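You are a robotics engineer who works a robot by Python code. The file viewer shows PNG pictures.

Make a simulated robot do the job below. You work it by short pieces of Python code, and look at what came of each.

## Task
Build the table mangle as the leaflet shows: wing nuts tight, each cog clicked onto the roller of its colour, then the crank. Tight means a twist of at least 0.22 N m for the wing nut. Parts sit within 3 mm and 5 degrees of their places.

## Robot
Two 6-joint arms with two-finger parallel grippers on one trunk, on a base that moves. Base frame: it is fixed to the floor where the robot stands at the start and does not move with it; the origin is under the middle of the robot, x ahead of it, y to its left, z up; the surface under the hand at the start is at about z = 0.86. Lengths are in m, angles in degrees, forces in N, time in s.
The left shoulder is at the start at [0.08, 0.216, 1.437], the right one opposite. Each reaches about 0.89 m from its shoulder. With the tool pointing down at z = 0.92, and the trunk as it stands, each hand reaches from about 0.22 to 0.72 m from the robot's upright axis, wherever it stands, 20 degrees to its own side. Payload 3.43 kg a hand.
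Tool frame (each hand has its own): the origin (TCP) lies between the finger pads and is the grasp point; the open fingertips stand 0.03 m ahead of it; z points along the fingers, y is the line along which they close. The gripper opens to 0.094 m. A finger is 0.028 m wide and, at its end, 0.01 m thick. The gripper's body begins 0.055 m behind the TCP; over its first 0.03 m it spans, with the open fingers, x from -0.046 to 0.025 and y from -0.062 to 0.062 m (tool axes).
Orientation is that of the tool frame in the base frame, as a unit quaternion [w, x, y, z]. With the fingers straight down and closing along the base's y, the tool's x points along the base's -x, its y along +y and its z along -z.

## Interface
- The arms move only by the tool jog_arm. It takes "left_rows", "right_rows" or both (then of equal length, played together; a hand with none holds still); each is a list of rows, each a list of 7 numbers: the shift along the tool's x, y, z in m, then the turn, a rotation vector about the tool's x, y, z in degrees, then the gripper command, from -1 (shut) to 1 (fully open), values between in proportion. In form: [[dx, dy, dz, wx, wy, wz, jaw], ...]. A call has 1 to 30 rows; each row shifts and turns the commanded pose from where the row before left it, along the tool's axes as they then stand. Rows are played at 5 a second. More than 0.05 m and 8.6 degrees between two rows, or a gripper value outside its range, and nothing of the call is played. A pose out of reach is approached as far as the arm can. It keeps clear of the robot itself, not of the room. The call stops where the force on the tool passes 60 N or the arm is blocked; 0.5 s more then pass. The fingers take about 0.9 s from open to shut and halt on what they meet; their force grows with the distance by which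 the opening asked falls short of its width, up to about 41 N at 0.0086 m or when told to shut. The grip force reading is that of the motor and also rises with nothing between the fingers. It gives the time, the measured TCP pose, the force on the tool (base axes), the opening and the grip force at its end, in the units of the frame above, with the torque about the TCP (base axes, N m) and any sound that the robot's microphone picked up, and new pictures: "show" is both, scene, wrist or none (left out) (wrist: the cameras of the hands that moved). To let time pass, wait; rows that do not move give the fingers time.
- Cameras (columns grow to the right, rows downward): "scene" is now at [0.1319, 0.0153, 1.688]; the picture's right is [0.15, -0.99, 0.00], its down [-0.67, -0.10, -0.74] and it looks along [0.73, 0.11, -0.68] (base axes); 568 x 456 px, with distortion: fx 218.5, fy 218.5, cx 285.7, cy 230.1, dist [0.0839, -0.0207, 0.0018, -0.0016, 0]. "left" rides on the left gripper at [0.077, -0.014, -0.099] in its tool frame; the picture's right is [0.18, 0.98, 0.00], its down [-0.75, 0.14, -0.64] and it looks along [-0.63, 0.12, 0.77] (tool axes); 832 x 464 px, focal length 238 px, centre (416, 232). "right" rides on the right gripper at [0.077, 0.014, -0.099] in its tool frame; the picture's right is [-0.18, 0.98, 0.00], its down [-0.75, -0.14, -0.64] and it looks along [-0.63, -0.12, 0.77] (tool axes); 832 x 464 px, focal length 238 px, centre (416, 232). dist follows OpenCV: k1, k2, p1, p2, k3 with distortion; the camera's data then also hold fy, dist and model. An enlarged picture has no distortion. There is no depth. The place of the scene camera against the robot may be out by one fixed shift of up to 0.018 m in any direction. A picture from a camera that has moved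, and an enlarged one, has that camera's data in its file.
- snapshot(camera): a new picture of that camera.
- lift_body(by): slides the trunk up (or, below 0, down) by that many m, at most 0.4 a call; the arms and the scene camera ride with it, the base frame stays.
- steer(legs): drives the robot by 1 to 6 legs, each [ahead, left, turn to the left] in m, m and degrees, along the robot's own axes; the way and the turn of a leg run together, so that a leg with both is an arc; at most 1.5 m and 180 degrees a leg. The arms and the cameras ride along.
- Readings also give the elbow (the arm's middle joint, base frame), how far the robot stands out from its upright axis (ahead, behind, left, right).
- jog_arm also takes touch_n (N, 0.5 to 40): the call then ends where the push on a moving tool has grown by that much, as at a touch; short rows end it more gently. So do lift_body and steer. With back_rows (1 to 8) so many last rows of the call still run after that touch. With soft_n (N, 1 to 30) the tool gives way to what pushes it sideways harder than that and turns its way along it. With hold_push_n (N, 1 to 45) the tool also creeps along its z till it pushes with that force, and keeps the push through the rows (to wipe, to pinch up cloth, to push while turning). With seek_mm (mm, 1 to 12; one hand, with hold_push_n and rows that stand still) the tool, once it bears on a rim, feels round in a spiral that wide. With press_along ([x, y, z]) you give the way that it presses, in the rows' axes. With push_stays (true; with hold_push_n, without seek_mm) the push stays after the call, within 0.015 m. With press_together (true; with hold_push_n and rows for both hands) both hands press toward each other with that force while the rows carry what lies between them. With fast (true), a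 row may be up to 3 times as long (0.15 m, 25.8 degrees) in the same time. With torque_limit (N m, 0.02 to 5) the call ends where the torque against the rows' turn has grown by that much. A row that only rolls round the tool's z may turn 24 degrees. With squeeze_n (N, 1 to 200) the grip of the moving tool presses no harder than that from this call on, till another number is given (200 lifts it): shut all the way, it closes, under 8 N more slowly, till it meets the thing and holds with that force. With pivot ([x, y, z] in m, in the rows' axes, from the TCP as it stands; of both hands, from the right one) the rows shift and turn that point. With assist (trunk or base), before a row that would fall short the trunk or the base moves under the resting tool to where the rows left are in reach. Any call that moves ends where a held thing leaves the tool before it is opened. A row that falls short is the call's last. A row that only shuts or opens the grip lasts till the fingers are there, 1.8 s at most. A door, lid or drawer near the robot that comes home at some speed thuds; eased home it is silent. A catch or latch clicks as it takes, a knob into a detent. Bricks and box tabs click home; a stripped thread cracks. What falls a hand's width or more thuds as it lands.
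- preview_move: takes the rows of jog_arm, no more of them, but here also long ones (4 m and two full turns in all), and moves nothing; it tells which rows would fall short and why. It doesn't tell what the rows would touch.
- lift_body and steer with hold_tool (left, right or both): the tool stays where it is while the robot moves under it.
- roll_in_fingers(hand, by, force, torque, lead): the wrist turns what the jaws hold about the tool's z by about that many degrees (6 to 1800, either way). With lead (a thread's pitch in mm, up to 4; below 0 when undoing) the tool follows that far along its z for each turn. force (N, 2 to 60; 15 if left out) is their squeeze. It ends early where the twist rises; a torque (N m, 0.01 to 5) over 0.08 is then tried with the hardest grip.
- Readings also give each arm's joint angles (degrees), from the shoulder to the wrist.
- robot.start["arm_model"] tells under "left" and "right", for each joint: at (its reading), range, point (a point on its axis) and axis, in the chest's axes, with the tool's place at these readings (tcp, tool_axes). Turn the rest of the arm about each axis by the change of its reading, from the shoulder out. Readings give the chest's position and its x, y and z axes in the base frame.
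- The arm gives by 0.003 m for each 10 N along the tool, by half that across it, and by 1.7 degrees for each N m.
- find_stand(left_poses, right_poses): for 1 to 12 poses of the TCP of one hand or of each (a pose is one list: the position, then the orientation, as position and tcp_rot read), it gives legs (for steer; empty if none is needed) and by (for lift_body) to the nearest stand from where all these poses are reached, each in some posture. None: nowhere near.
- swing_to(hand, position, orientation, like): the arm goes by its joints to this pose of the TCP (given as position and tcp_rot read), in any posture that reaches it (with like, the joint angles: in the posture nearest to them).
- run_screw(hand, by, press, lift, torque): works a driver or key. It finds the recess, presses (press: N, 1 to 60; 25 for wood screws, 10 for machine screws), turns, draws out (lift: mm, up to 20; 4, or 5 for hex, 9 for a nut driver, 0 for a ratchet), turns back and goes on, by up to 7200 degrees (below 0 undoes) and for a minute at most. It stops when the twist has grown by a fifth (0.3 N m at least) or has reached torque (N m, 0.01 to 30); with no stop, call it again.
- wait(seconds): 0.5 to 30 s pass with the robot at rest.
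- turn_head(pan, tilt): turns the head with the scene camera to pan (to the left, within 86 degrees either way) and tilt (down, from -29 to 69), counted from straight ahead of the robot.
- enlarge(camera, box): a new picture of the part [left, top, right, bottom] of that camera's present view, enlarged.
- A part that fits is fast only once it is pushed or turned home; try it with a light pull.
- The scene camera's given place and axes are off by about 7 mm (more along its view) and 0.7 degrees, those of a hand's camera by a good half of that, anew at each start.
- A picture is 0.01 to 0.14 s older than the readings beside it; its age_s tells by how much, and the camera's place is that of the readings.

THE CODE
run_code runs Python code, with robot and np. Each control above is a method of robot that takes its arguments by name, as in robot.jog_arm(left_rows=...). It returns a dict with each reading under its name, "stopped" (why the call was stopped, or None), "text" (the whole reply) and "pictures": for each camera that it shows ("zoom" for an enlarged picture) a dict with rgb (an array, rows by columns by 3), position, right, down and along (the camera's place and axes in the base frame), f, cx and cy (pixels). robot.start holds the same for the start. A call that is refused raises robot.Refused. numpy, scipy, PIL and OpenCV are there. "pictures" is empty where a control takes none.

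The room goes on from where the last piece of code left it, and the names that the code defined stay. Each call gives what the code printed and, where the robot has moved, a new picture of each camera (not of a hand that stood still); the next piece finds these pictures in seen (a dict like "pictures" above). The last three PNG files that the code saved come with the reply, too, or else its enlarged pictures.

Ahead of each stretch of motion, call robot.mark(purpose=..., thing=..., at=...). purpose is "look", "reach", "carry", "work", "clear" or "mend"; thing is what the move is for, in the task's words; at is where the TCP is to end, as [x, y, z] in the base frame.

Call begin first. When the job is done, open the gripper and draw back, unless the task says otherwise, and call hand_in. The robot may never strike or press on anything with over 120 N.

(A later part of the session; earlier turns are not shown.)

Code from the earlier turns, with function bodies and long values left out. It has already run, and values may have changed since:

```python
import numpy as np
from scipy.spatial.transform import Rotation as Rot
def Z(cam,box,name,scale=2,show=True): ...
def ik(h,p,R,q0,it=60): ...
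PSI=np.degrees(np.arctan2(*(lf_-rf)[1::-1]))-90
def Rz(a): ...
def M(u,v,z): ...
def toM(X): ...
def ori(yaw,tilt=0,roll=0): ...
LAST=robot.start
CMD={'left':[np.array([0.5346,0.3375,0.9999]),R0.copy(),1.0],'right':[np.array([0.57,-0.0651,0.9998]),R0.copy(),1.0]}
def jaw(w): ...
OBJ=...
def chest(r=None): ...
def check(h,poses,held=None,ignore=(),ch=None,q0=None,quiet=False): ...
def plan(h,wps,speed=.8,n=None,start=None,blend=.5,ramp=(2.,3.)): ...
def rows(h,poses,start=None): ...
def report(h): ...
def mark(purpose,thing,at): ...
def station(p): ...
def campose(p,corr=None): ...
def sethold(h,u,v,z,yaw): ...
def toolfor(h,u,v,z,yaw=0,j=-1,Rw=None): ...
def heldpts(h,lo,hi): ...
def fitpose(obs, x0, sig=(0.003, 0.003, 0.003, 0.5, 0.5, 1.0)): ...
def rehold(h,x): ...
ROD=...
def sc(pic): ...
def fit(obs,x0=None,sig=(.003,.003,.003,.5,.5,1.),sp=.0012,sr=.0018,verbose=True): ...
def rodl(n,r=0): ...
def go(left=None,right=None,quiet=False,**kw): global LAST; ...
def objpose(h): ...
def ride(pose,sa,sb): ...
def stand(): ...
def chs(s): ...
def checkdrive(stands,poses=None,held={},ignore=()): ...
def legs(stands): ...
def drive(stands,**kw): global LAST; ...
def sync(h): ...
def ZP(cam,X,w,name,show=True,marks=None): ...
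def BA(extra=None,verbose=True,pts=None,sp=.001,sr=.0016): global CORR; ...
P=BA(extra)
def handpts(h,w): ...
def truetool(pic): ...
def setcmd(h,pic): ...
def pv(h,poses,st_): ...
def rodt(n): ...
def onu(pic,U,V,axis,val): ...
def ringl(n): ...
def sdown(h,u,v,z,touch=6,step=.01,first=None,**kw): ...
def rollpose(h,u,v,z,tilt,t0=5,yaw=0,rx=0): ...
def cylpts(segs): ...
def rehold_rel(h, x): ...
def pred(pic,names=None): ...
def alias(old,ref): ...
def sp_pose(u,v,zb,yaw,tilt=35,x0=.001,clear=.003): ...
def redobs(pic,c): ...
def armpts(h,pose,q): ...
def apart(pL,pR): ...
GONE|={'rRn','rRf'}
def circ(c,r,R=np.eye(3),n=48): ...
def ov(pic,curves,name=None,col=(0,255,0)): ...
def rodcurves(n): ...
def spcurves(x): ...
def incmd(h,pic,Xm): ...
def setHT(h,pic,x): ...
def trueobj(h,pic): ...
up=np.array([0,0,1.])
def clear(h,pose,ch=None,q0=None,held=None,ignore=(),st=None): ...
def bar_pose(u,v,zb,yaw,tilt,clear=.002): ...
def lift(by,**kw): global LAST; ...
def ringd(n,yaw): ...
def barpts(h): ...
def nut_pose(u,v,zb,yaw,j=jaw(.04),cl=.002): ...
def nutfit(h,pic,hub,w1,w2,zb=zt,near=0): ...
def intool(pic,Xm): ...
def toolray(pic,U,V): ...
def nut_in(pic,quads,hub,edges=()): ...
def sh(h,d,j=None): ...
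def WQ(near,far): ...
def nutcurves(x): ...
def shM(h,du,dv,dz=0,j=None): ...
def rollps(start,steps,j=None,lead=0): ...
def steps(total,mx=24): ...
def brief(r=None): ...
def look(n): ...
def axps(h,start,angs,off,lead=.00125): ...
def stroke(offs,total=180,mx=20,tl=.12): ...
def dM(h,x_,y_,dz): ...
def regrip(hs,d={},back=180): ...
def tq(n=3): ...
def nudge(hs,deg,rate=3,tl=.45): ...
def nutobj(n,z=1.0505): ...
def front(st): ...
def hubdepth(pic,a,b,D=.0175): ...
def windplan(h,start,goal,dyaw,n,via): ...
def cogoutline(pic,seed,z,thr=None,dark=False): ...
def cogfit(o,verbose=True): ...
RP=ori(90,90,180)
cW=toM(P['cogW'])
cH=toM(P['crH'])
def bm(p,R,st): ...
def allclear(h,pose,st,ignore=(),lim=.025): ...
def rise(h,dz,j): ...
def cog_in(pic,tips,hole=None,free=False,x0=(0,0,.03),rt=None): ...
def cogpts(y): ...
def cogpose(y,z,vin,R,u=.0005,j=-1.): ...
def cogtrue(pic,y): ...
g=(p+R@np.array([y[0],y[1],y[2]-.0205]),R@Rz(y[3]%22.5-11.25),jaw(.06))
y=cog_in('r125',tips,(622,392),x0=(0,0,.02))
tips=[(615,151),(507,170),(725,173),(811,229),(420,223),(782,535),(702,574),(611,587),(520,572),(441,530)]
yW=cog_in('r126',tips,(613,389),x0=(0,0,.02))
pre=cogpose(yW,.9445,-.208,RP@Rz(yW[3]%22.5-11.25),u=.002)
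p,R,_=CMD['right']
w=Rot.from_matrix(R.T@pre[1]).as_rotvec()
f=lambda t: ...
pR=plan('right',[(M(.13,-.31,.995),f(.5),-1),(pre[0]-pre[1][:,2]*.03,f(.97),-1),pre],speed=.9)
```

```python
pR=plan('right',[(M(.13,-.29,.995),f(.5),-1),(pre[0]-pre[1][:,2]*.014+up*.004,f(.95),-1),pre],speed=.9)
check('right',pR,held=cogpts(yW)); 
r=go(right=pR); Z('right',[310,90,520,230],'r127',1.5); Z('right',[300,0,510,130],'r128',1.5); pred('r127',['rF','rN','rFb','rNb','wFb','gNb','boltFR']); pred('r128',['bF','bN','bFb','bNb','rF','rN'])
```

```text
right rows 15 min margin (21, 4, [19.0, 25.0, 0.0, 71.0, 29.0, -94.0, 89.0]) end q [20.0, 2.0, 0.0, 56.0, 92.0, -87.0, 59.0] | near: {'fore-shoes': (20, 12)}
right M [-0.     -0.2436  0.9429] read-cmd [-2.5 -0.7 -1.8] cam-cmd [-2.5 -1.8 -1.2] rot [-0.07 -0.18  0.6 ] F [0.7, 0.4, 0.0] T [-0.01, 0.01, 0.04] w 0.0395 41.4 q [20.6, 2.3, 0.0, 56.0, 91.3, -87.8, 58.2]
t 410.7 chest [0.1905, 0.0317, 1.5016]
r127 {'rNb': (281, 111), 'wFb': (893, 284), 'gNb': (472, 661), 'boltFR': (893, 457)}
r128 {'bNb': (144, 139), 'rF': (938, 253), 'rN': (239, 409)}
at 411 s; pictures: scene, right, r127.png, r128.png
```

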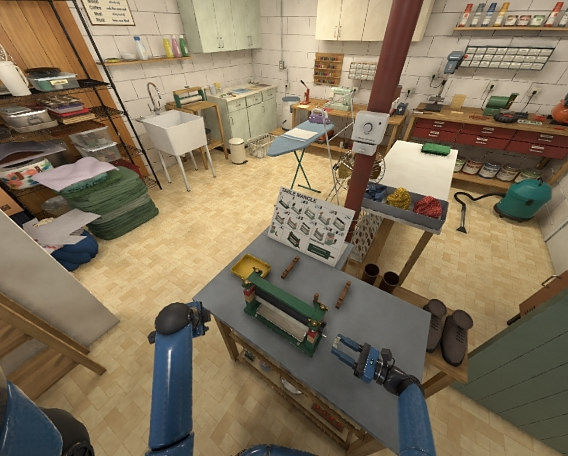

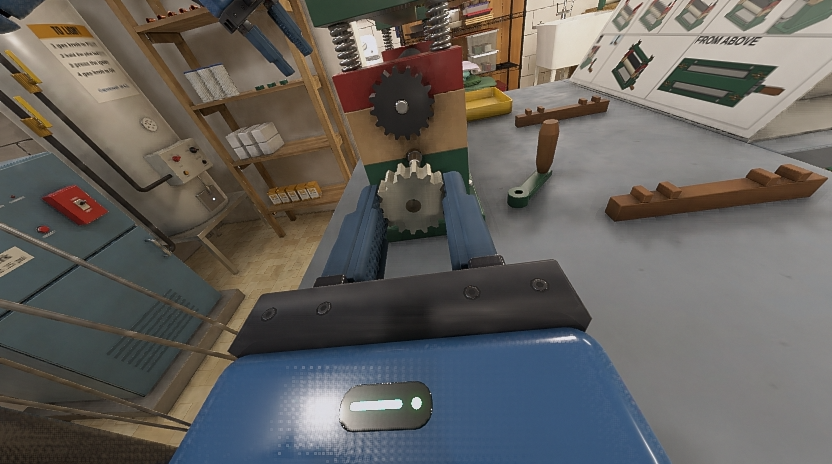

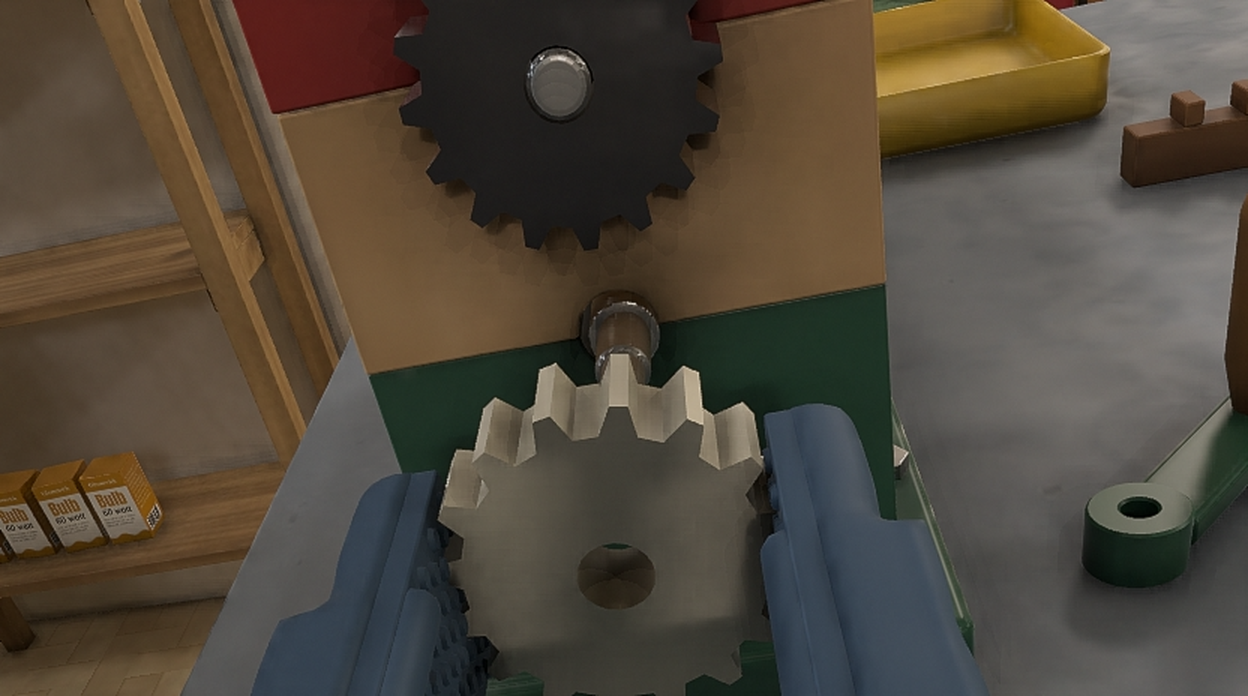

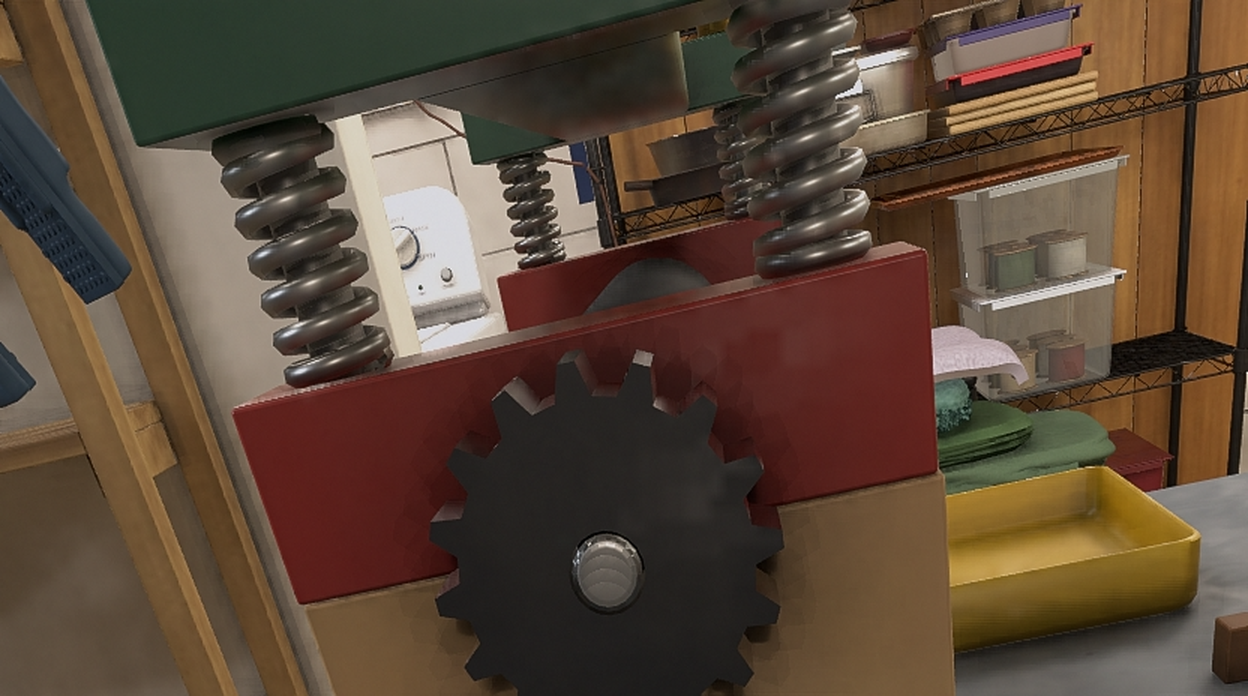

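```python
obs=[('P','rF','r128',926,251),('P','rN','r128',232,410),('P','bNb','r128',136,146,.3),('P','rFb','r128',937,471),('P','rNb','r128',300,603),('P','wFb','r127',885,283),('P',[-.0445,-.1518,.9445],'r127',370,375,.4)]
x=fit(obs,sp=.005,sr=.003)
P['wNb']=M(*onu('r127',370,375,1,-.1518)); P['wFt']=M(*onu('r128',945,474,1,-.1518)); print(toM(P['wNb']),toM(P['wFt']))
a,d=cogtrue('r127',yW)
print('black tip',onu('r127',559,86,1,-.169),'cream shoulder',onu('r127',623,334,1,-.1535),onu('r127',622,373,1,-.168))
tips=[(394,46),(401,117),(431,178),(477,225),(533,249),(591,249),(645,226),(690,184),(717,124),(721,51)]
yb=cog_in('r127',tips,(559,84),x0=(.042,0,.078)); p,R=truetool('r127'); print(toM(p+R@yb[:3]))
# tooth direction in the world, as an angle from straight up about +v
e=Rz(PSI).T@R@np.array([np.cos(np.radians(yb[3])),np.sin(np.radians(yb[3])),0]); print('black phase',np.degrees(np.arctan2(e[0],e[2]))%22.5)
e=Rz(PSI).T@R@np.array([np.cos(np.radians(yW[3])),np.sin(np.radians(yW[3])),0]); print('cream phase',np.degrees(np.arctan2(e[0],e[2]))%22.5)
Z('right',[395,140,435,170],'r129',1.5)
```

```text
pose [0. 0. 0. 0. 0. 0.] sd [3. 3. 3.] [0.5 0.5 1. ]
 res [-0.1  1.4 -0.7  0.3  0.1 -0.8  0.9 -1.3  0.8  0.2 -0.6  0.1 -0.9 -0.5]
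  right [ 1.3 -1.  -0.1] [0.03 0.13 0.01]
[-0.0441 -0.1518  0.9443] [ 0.0447 -0.1518  0.9865]
inner face centre [ 0.0006 -0.2109  0.9432] axis yaw 0.62 pitch -0.04
black tip [ 0.0001 -0.169   0.9863] cream shoulder [ 0.0007 -0.1535  0.9444] [ 0.0007 -0.168   0.944 ]
r127 centre mm [43.13 -0.64 77.75] phase 0.17 tilts [ 0.   -0.02] rms 0.078
[-0.0002 -0.1667  0.9859]
black phase 0.30390184839496653
cream phase 11.565693154706093
at 411 s; pictures: r129.png
```

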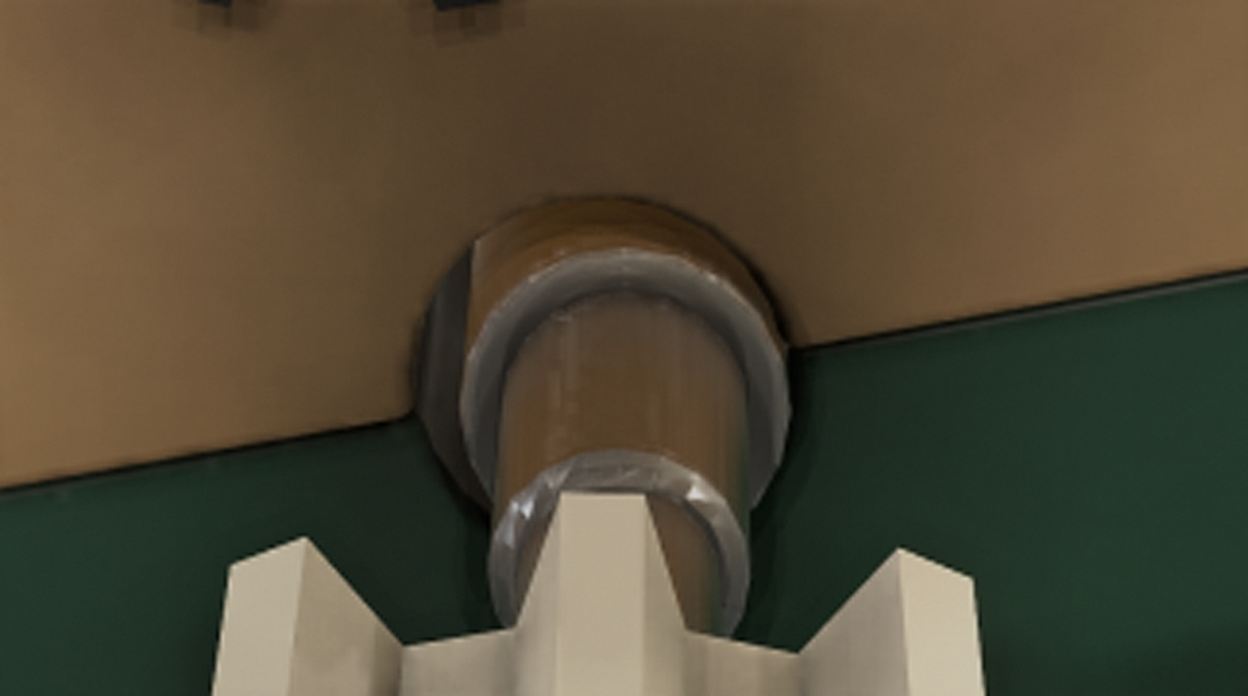

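```python
SW=np.array([.0007,.9442]); p,R,_=CMD['right']; Rn=Rz(-.5)@R@Rz(-.4); l=np.array([yW[0],yW[1],yW[2]+.014])
c=p+R@l+Rz(PSI)@np.array([SW[0]-a[0],0,SW[1]-a[2]]); ey=Rz(PSI)@np.array([0,1.,0])
pR=[(c+ey*v_-Rn@l,Rn,-1.) for v_ in(.003,.008,.013,.018,.023,.028,.032,.035)]
mark('work','cream cog',M(0,-.187,.944))
r=go(right=pR,touch_n=5); Z('right',[290,70,540,210],'r130',1.5); pred('r130',['rF','rN','rFb','rNb','wFb','wNb','wFt'])
```

```text
right M [-0.0001 -0.2066  0.9446] read-cmd [-2.9 -1.1 -1.4] cam-cmd [-2.1  0.2 -0.5] rot [ 0.05 -0.19  0.64] F [-0.7, 0.2, 0.1] T [-0.05, 0.04, 0.0] w 0.0395 41.2 q [13.9, 2.5, 0.0, 55.9, 95.3, -81.8, 57.6]
t 412.7 chest [0.1901, 0.0317, 1.5016]
r130 {'rN': (132, 92), 'rFb': (922, 162), 'rNb': (215, 299), 'wFb': (932, 495), 'wNb': (332, 592), 'wFt': (929, 169)}
at 413 s; pictures: scene, right, r130.png
```

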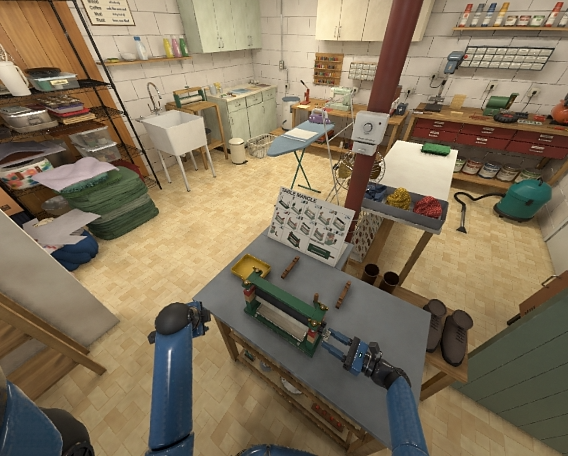

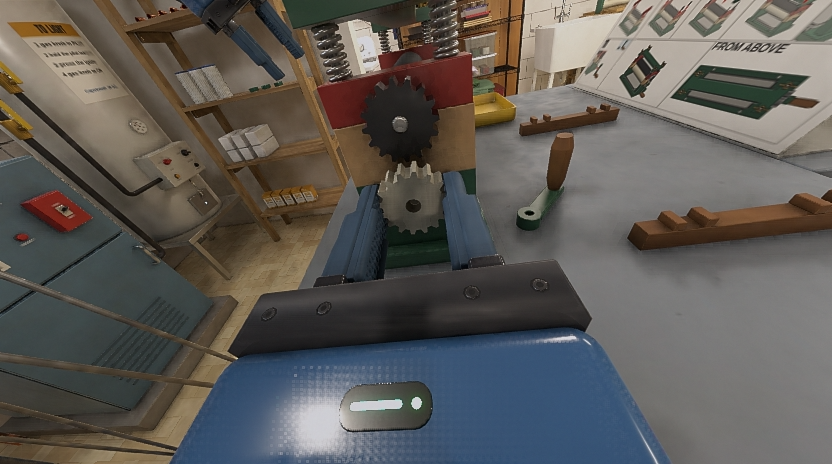

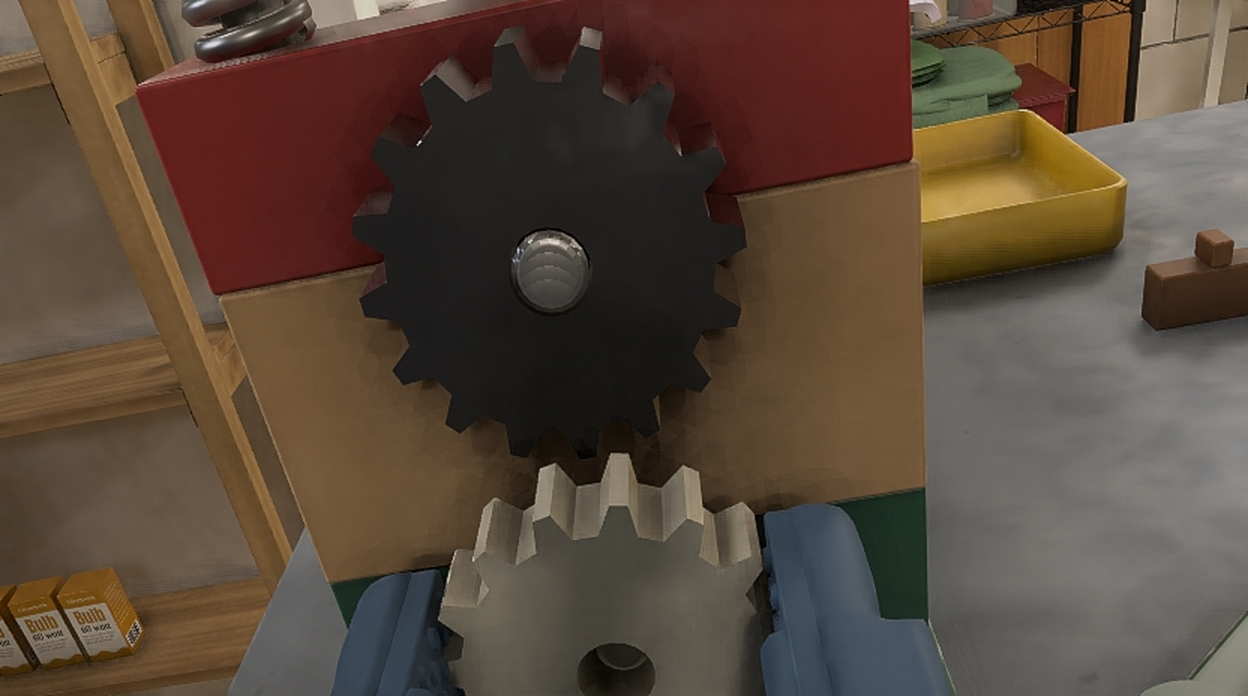

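```python
obs=[('P','rN','r130',136,89),('P','rFb','r130',913,159),('P','rNb','r130',217,295),('P','wFb','r130',926,487),('P','wNb','r130',330,583),('P','wFt','r130',919,164)]
x=fit(obs,sp=.005,sr=.002); a,d=cogtrue('r130',yW)
du,dz=np.clip(SW-a[[0,2]],-.001,.001); L=-.1555-a[1]; print(du,dz,L)
pR=[shM('right',du,L*t,dz) for t in(.1,.25,.42,.6,.76,.9,1)]; pR+=[pR[-1]]*2
r=go(right=pR,touch_n=6); Z('right',[290,90,540,240],'r131',1.5)
```

```text
pose [0. 0. 0. 0. 0. 0.] sd [3. 3. 3.] [0.5 0.5 1. ]
 res [-0.8 -0.1  0.1 -0.4  0.  -0.9 -1.4  0.4  1.3  0.9  0.8  0.2]
  right [ 0.3 -2.7 -0.1] [ 0.02  0.   -0.  ]
inner face centre [ 0.0002 -0.1756  0.945 ] axis yaw 0.14 pitch 0.08
0.0004929968410907416 -0.0007753244290700234 0.020090761834513998
right M [-0.0002 -0.1877  0.9428] read-cmd [-1.6 -1.2 -1.8] cam-cmd [-2.8 -0.9 -1.5] rot [ 0.12 -0.18  0.68] F [0.0, 0.0, -0.7] T [-0.01, -0.01, -0.01] w 0.0395 40.5 q [10.3, 3.6, 0.0, 54.2, 97.3, -78.9, 56.6]
t 414.7 chest [0.1899, 0.0316, 1.5016]
at 415 s; pictures: scene, right, r131.png
```

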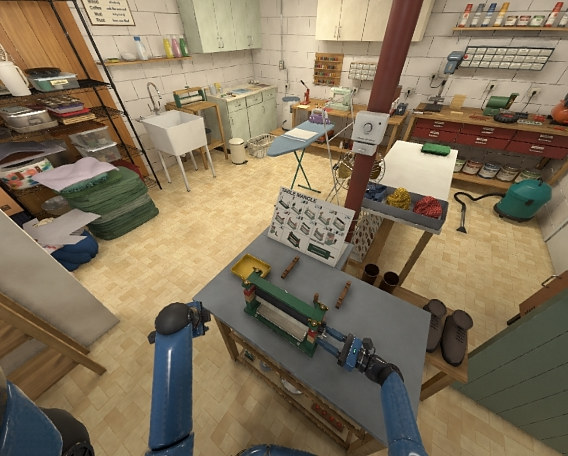

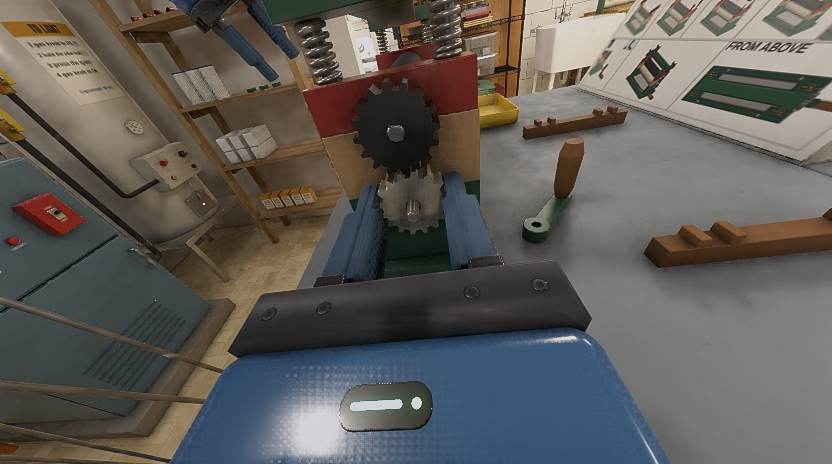

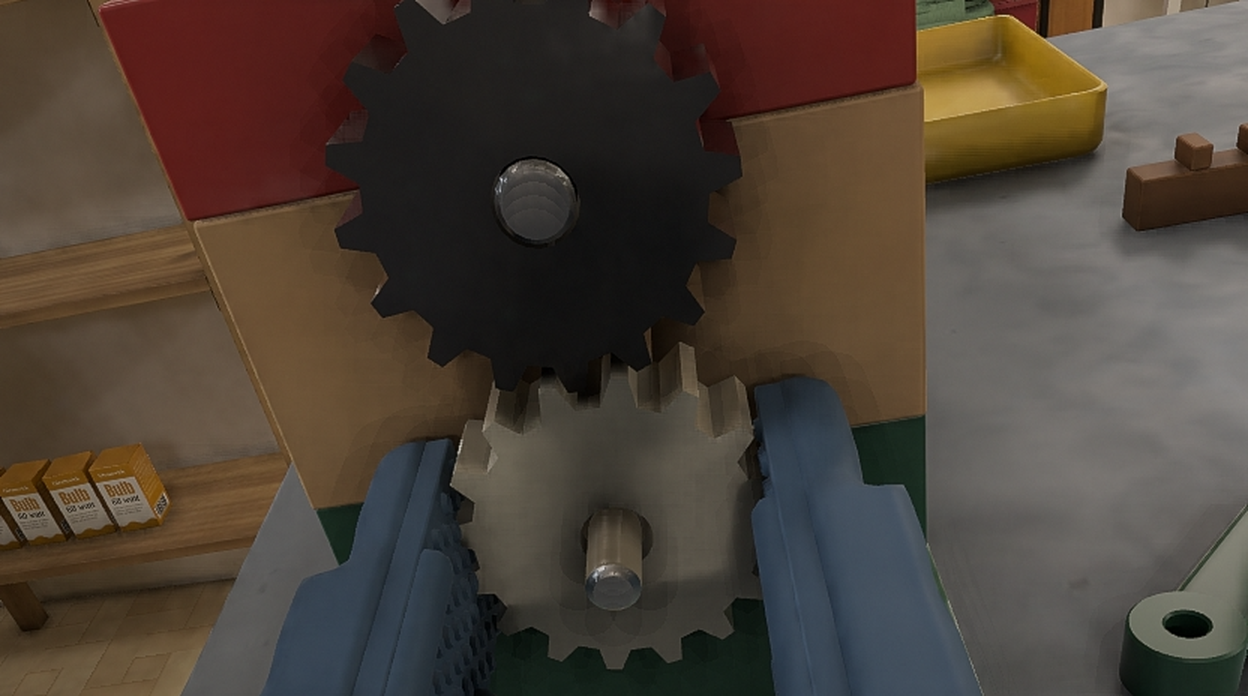

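```python
pR=[shM('right',0,v_,0) for v_ in np.arange(1,10)*.0012]
r=go(right=pR,touch_n=20); Z('right',[290,90,540,240],'r132',1.5)
```

```text
['heard: snap']
right M [-0.0003 -0.1854  0.9434] read-cmd [-2.7 -8.6 -2.1] cam-cmd [-3.9 -9.3 -1. ] rot [ 0.45 -0.17  0.66] F [-2.5, -14.7, 2.3] T [0.0, 0.0, 0.15] w 0.0395 40.8 q [9.4, 3.9, 0.0, 53.6, 98.0, -78.2, 56.3]
t 416.8 chest [0.1897, 0.029, 1.5022]
at 417 s; pictures: scene, right, r132.png
```

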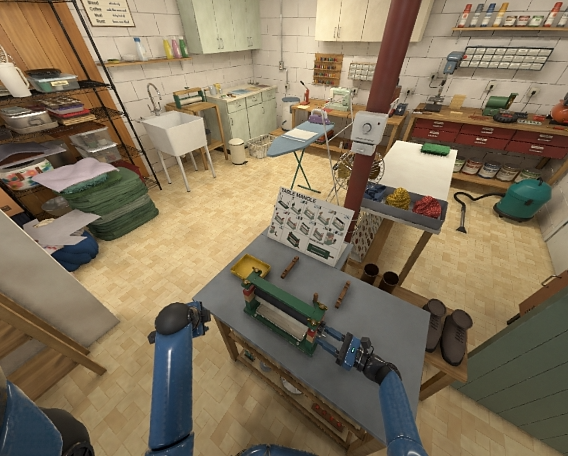

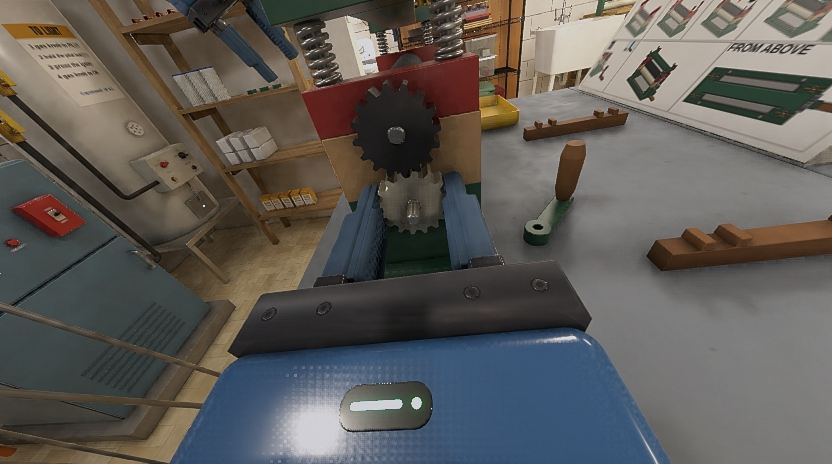

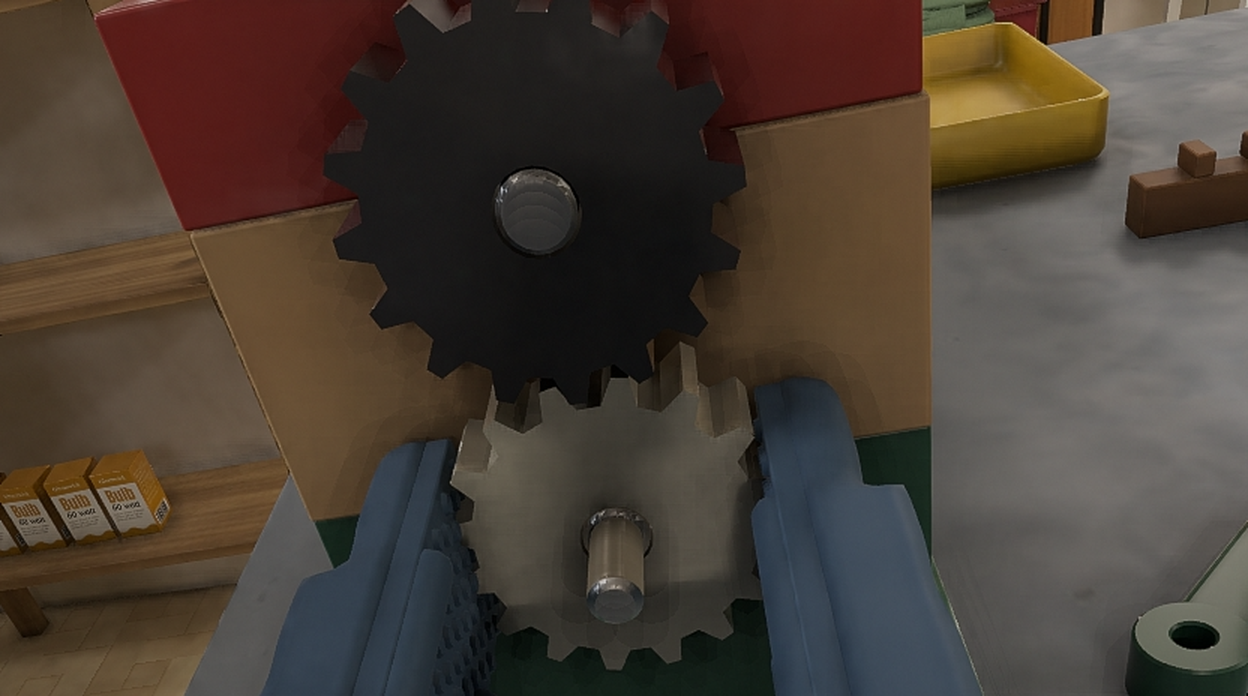

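```python
pR=[shM('right',0,-v_) for v_ in (.003,.007,.010,.0118)]; pR+=[pR[-1]]*2
r=go(right=pR); print(r['right_mean force']); Z('right',[290,90,540,240],'r133',1.5); Z('right',[480,130,640,255],'r134',1.5); pred('r134')
```

```text
right M [ 0.0003 -0.1855  0.9433] read-cmd [-1.4  2.9 -2. ] cam-cmd [-2.   2.2 -1.1] rot [ 0.21 -0.23  0.65] F [-0.2, 4.7, 0.0] T [0.06, -0.01, -0.02] w 0.0395 40.7 q [10.1, 3.6, 0.0, 54.1, 97.6, -78.7, 56.5]
t 418.1 chest [0.1905, 0.0332, 1.501]
[-0.41, 4.57, -0.05]
r134 {'crH': (507, 544), 'crT': (724, 71), 'boltFL': (29, 60), 'boltFR': (164, 460), 'wFb': (194, 293)}
at 418 s; pictures: scene, right, left, r133.png, r134.png
```

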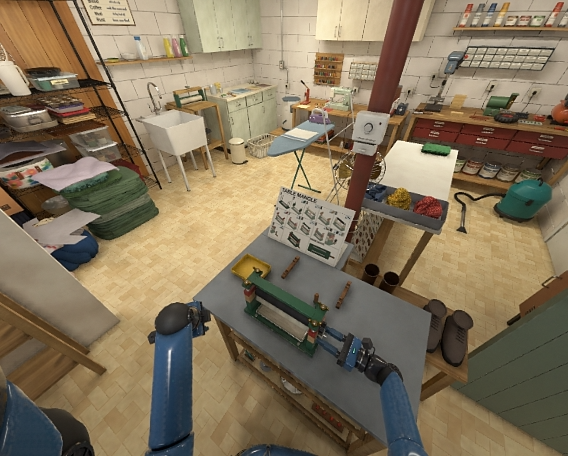

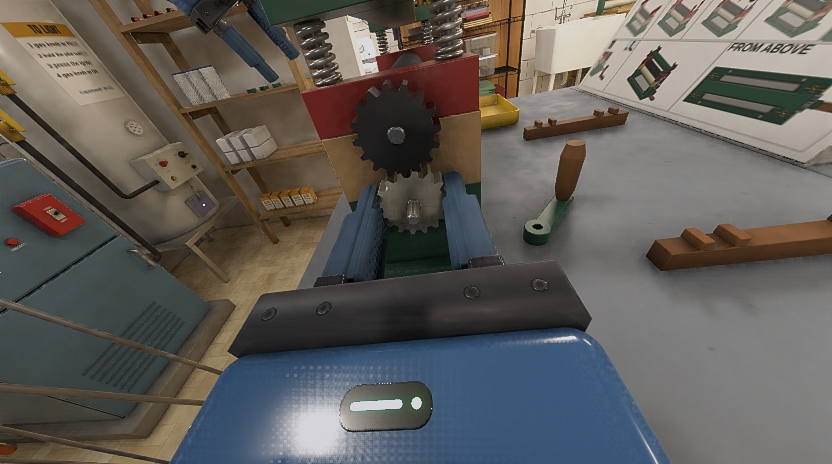

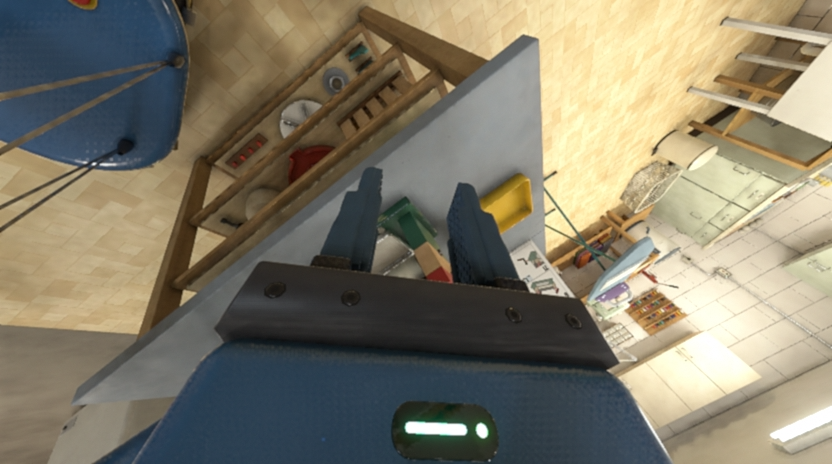

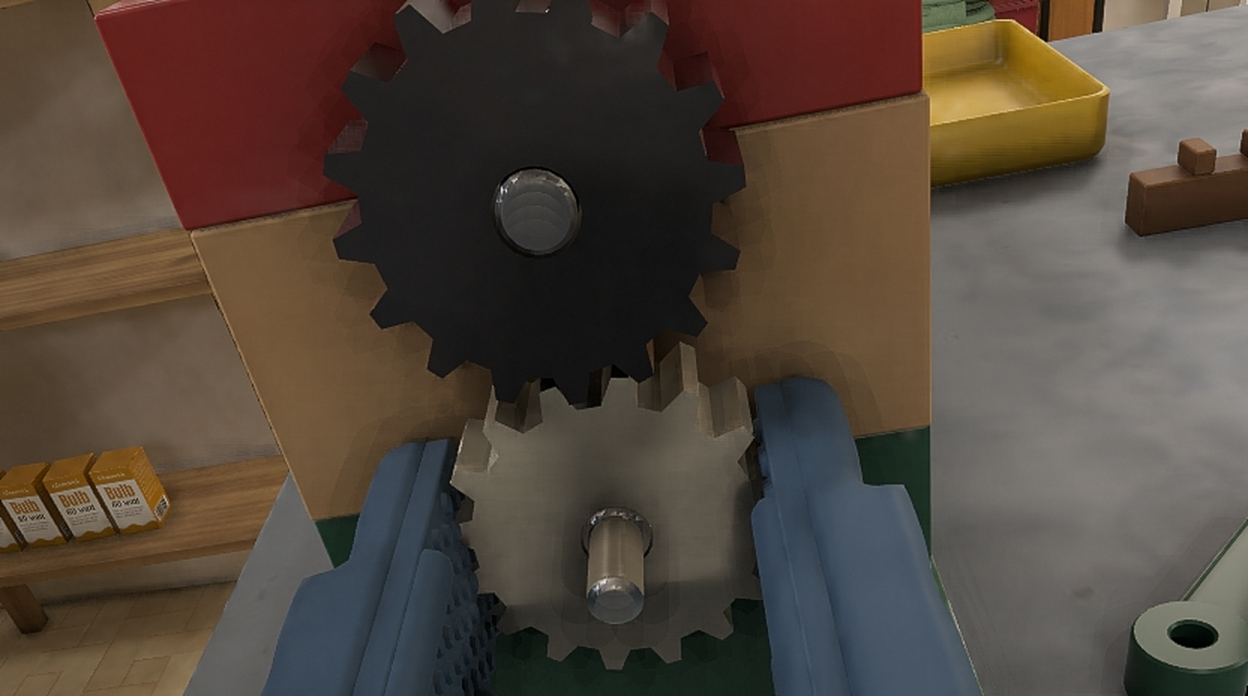

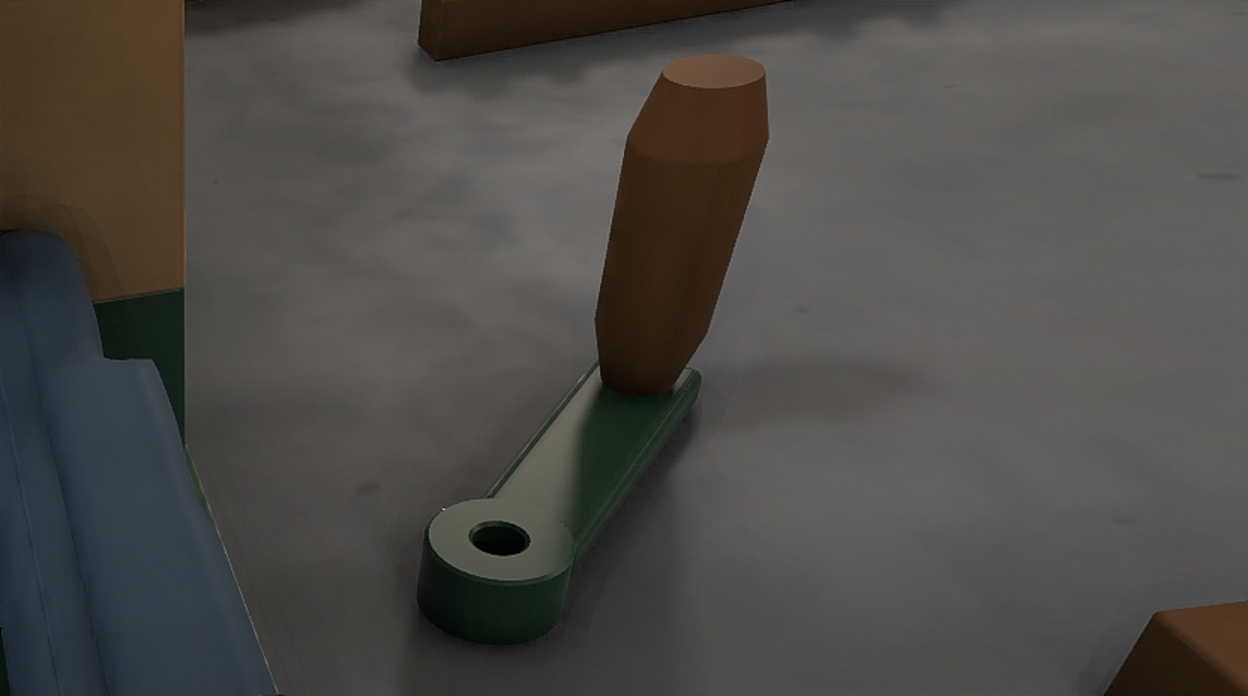

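```python
obs=[('P','rN','r133',95,15),('P','rFb','r133',922,91),('P','rNb','r133',186,231),('P','wFb','r133',931,426),('P','wNb','r133',316,520),('P','wFt','r133',928,95)]
x=fit(obs,sp=.005,sr=.002)
print('cream tip',onu('r133',615,603,1,-.1825),onu('r133',615,603,1,-.1835))
print('hub',onu('r134',500,538,2,.874),'handle',onu('r134',714,71,2,.9258),cH,toM(P['crT']))
a=onu('r134',490,645,2,.860); print('hub front foot',a,'top',onu('r134',497,584,1,a[1]))
OBJ['cogWm']=('cyl',np.array([0,-.154,.9445]),np.array([0,-.168,.9445]),.023)
# the far right nut as it really stands: hub and wings
w1=onu('r108',381,322,2,1.0713); dW=(w1[:2]-ROD['RF']); dW/=np.linalg.norm(dW); print('wing dir',np.degrees(np.arctan2(dW[1],dW[0])))
OBJ['nRF']=('box',np.array([*ROD['RF'],1.061]),np.array([[dW[0],-dW[1],0],[dW[1],dW[0],0],[0,0,1.]]),np.array([.0196,.002,.0105])); OBJ['nRFh']=('cyl',np.array([*ROD['RF'],1.05]),np.array([*ROD['RF'],1.0645]),.009)
s0=stand()
for yaw,shift,lat in((56,.003,.013),(60,.003,.013),(60,.003,.016),(64,.003,.016)):
    R=ori(yaw,0); tip=M(cH[0],cH[1],.863)-R[:,0]*shift-R[:,1]*lat
    print(yaw,shift,lat,allclear('right',(tip-R[:,2]*.03,R,jaw(.029+2*lat)),s0,ignore=(('fing','table'),),lim=.02))
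```

```text
pose [0. 0. 0. 0. 0. 0.] sd [3. 3. 3.] [0.5 0.5 1. ]
 res [-1.   0.6  0.2 -0.9  1.3 -0.8 -1.4  0.  -0.4  0.6  1.2  0.5]
  right [ 0.8 -1.9  0.3] [0.01 0.02 0.01]
cream tip [ 0.001  -0.1825  0.9445] [ 0.0011 -0.1835  0.9452]
hub [ 0.1002 -0.1222  0.874 ] handle [ 0.1426 -0.0764  0.9258] [ 0.1    -0.1216  0.8735] [ 0.1431 -0.0749  0.9255]
hub front foot [ 0.097  -0.1319  0.86  ] top [ 0.0962 -0.1319  0.8732]
wing dir 80.48047303075111
56 0.003 0.013 (36, {'body-wR': 8, 'body-rR': 8, 'fore-nRF': 9, 'cam-wR': 10, 'cam-rR': 10, 'fing-base': 11})
60 0.003 0.013 (35, {'body-wR': 8, 'body-rR': 8, 'fore-nRF': 9, 'fing-base': 10, 'fore-nRFh': 12, 'body-gR': 13})
60 0.003 0.016 (34, {'fing-base': 10, 'body-wR': 10, 'body-rR': 10, 'fore-nRF': 11, 'fore-nRFh': 14, 'body-gR': 15})
64 0.003 0.016 (34, {'fing-base': 10, 'body-wR': 11, 'body-rR': 11, 'fore-nRF': 12, 'body-gR': 14, 'fore-nRFh': 14})
at 418 s; pictures: none, as the robot has not moved
```

```python
for q in((263,292),(555,260),(229,352),(591,320)):
    t,d=toolray('r133',*q) if False else (None,None)
YC=62; LAT=.015; JC=jaw(.029+2*LAT); cH=np.array([.1001,-.1219,.874])
RC=ori(YC,0); gC=(M(cH[0],cH[1],.893)-RC[:,0]*.002-RC[:,1]*LAT,RC,JC)
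hov=(gC[0]+up*.045-RC[:,1]*.008,RC,JC)
p,R,_=CMD['right']; o=(p,R,jaw(.062)); w=Rot.from_matrix(R.T@RC).as_rotvec(); print(np.degrees(w),np.degrees(np.linalg.norm(w))); f=lambda t:R@Rot.from_rotvec(w*t).as_matrix()
pR=plan('right',[(p-R[:,2]*.045,f(.02),o[2]),(M(.07,-.245,.965),f(.35),JC),(M(.135,-.19,.965),f(.8),JC),hov],start=o,speed=.92)
check('right',pR,ignore=(('fing','cogWm'),)); print(robot.preview_move(right_rows=rows('right',[o]+pR))['text'][:200])
q=LAST['right_joint angles']; o_,Rb=chest()
for a in pR:
    q,ok=ik('right',Rb.T@(a[0]-o_),Rb.T@a[1],q,25); print(np.round(toM(a[0]),3),np.round(q))
check('right',plan('right',[(gC[0]+up*.02,RC,JC),gC],start=hov),q0=q)
```

```text
[ 111.9042  -27.1577 -111.8002] 160.49723688855613
right rows 24 min margin (12, 9, [14.0, 31.0, 0.0, 36.0, 54.0, -103.0, 17.0]) end q [-15.0, 32.0, 0.0, 51.0, 0.0, -84.0, -24.0] | near: {'body-barR': (16, 23), 'fing-wR': (16, 0), 'fing-gR': (16, 0), 'fing-cogBm': (18, 0), 'body-rR': (20, 23)}
every row is in reach
[ 0.002 -0.199  0.944] [ 13.   3.   0.  56.  96. -80.  57.]
[ 0.006 -0.223  0.945] [ 17.   4.   0.  55.  91. -87.  56.]
[ 0.015 -0.231  0.948] [ 19.   8.   0.  52.  86. -91.  51.]
[ 0.024 -0.236  0.951] [ 19.  12.   0.  50.  81. -95.  47.]
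[ 0.034 -0.238  0.954] [ 19.  16.   0.  47.  77. -98.  42.]
[ 0.043 -0.24   0.957] [  19.   19.    0.   44.   72. -100.   37.]
[ 0.052 -0.24   0.959] [  18.   23.    0.   42.   68. -102.   32.]
[ 0.061 -0.239  0.961] [  17.   26.    0.   39.   63. -103.   27.]
[ 0.069 -0.237  0.962] [  15.   29.    0.   37.   58. -103.   22.]
[ 0.077 -0.234  0.963] [  14.   31.    0.   36.   54. -103.   17.]
[ 0.085 -0.23   0.964] [  12.   33.    0.   35.   49. -103.   12.]
[ 0.092 -0.225  0.965] [  10.   35.    0.   35.   45. -102.    8.]
[ 0.099 -0.22   0.965] [   9.   37.    0.   35.   41. -102.    4.]
[ 0.106 -0.215  0.965] [   7.   37.    0.   36.   36. -101.    0.]
[ 0.112 -0.208  0.965] [   5.   38.    0.   37.   32. -100.   -3.]
[ 0.118 -0.202  0.964] [  3.  38.   0.  39.  28. -99.  -6.]
[ 0.123 -0.194  0.963] [  0.  38.   0.  41.  23. -98. -10.]
[ 0.127 -0.186  0.961] [ -2.  37.   0.  44.  19. -96. -13.]
[ 0.129 -0.177  0.958] [ -4.  36.   0.  46.  15. -94. -16.]
[ 0.129 -0.166  0.954] [ -7.  35.   0.  48.  11. -92. -19.]
[ 0.126 -0.152  0.948] [-10.  34.   0.  50.   6. -89. -21.]
[ 0.123 -0.14   0.942] [-12.  33.   0.  51.   3. -86. -22.]
[ 0.122 -0.133  0.939] [-14.  32.   0.  51.   1. -84. -23.]
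[ 0.121 -0.131  0.938] [-15.  32.   0.  51.   0. -84. -24.]
right rows 4 min margin (33, 0, [-15.0, 32.0, 0.0, 50.0, 0.0, -82.0, -23.0]) end q [-15.0, 36.0, 0.0, 37.0, 0.0, -73.0, -23.0] | near: {'fing-table': (3, 3), 'body-wR': (9, 2), 'body-rR': (9, 2), 'fing-base': (10, 3), 'body-barR': (10, 1), 'fore-nRF': (10, 3), 'fore-nRFh': (13, 3), 'body-gR': (13, 3), 'fore-rodRF': (16, 3), 'body-sp2': (17, 2), 'cam-barR': (17, 1), 'wrist-barR': (17, 2), 'cam-rR': (19, 2), 'cam-wR': (19, 2), 'body-nRFh': (19, 0), 'body-rodRF': (20, 2), 'fing-cradR': (20, 2)}
at 418 s; pictures: scene
```

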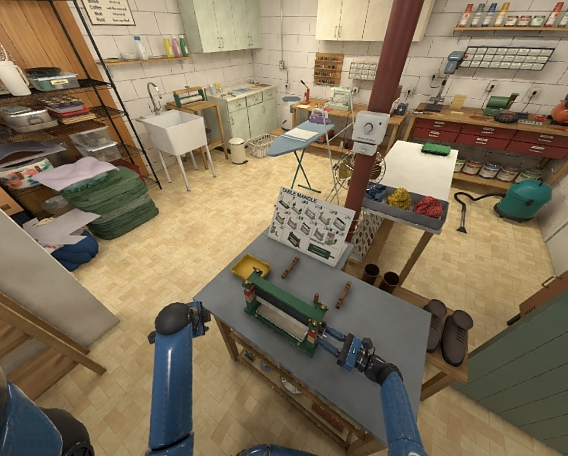

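```python
mark('clear','cream cog',p-R[:,2]*.04); r=go(right=[o],quiet=True); Z('right',[290,90,540,240],'r135',1.5,show=False)
mark('reach','crank',gC[0]); r=go(right=pR)
Z('right',[300,90,500,260],'r136',1.5); pred('r136'); Z('scene',[290,265,390,345],'s136',2)
```

```text
right M [ 0.118  -0.1299  0.9376] read-cmd [-2.  -0.2 -2. ] cam-cmd [-3.2  1.4 -0.4] rot [ 0.11 -0.01  0.78] F [0.2, -0.1, 0.1] T [0.02, -0.01, -0.02] w 0.0596 0.0 q [-14.7, 31.9, 0.0, 51.8, 0.1, -83.6, -24.4]
t 424.9 chest [0.1901, 0.0317, 1.5024]
r136 {'crH': (789, 318), 'boltFR': (1119, 267), 'wFb': (1192, 46)}
at 425 s; pictures: scene, right, r136.png, s136.png
```

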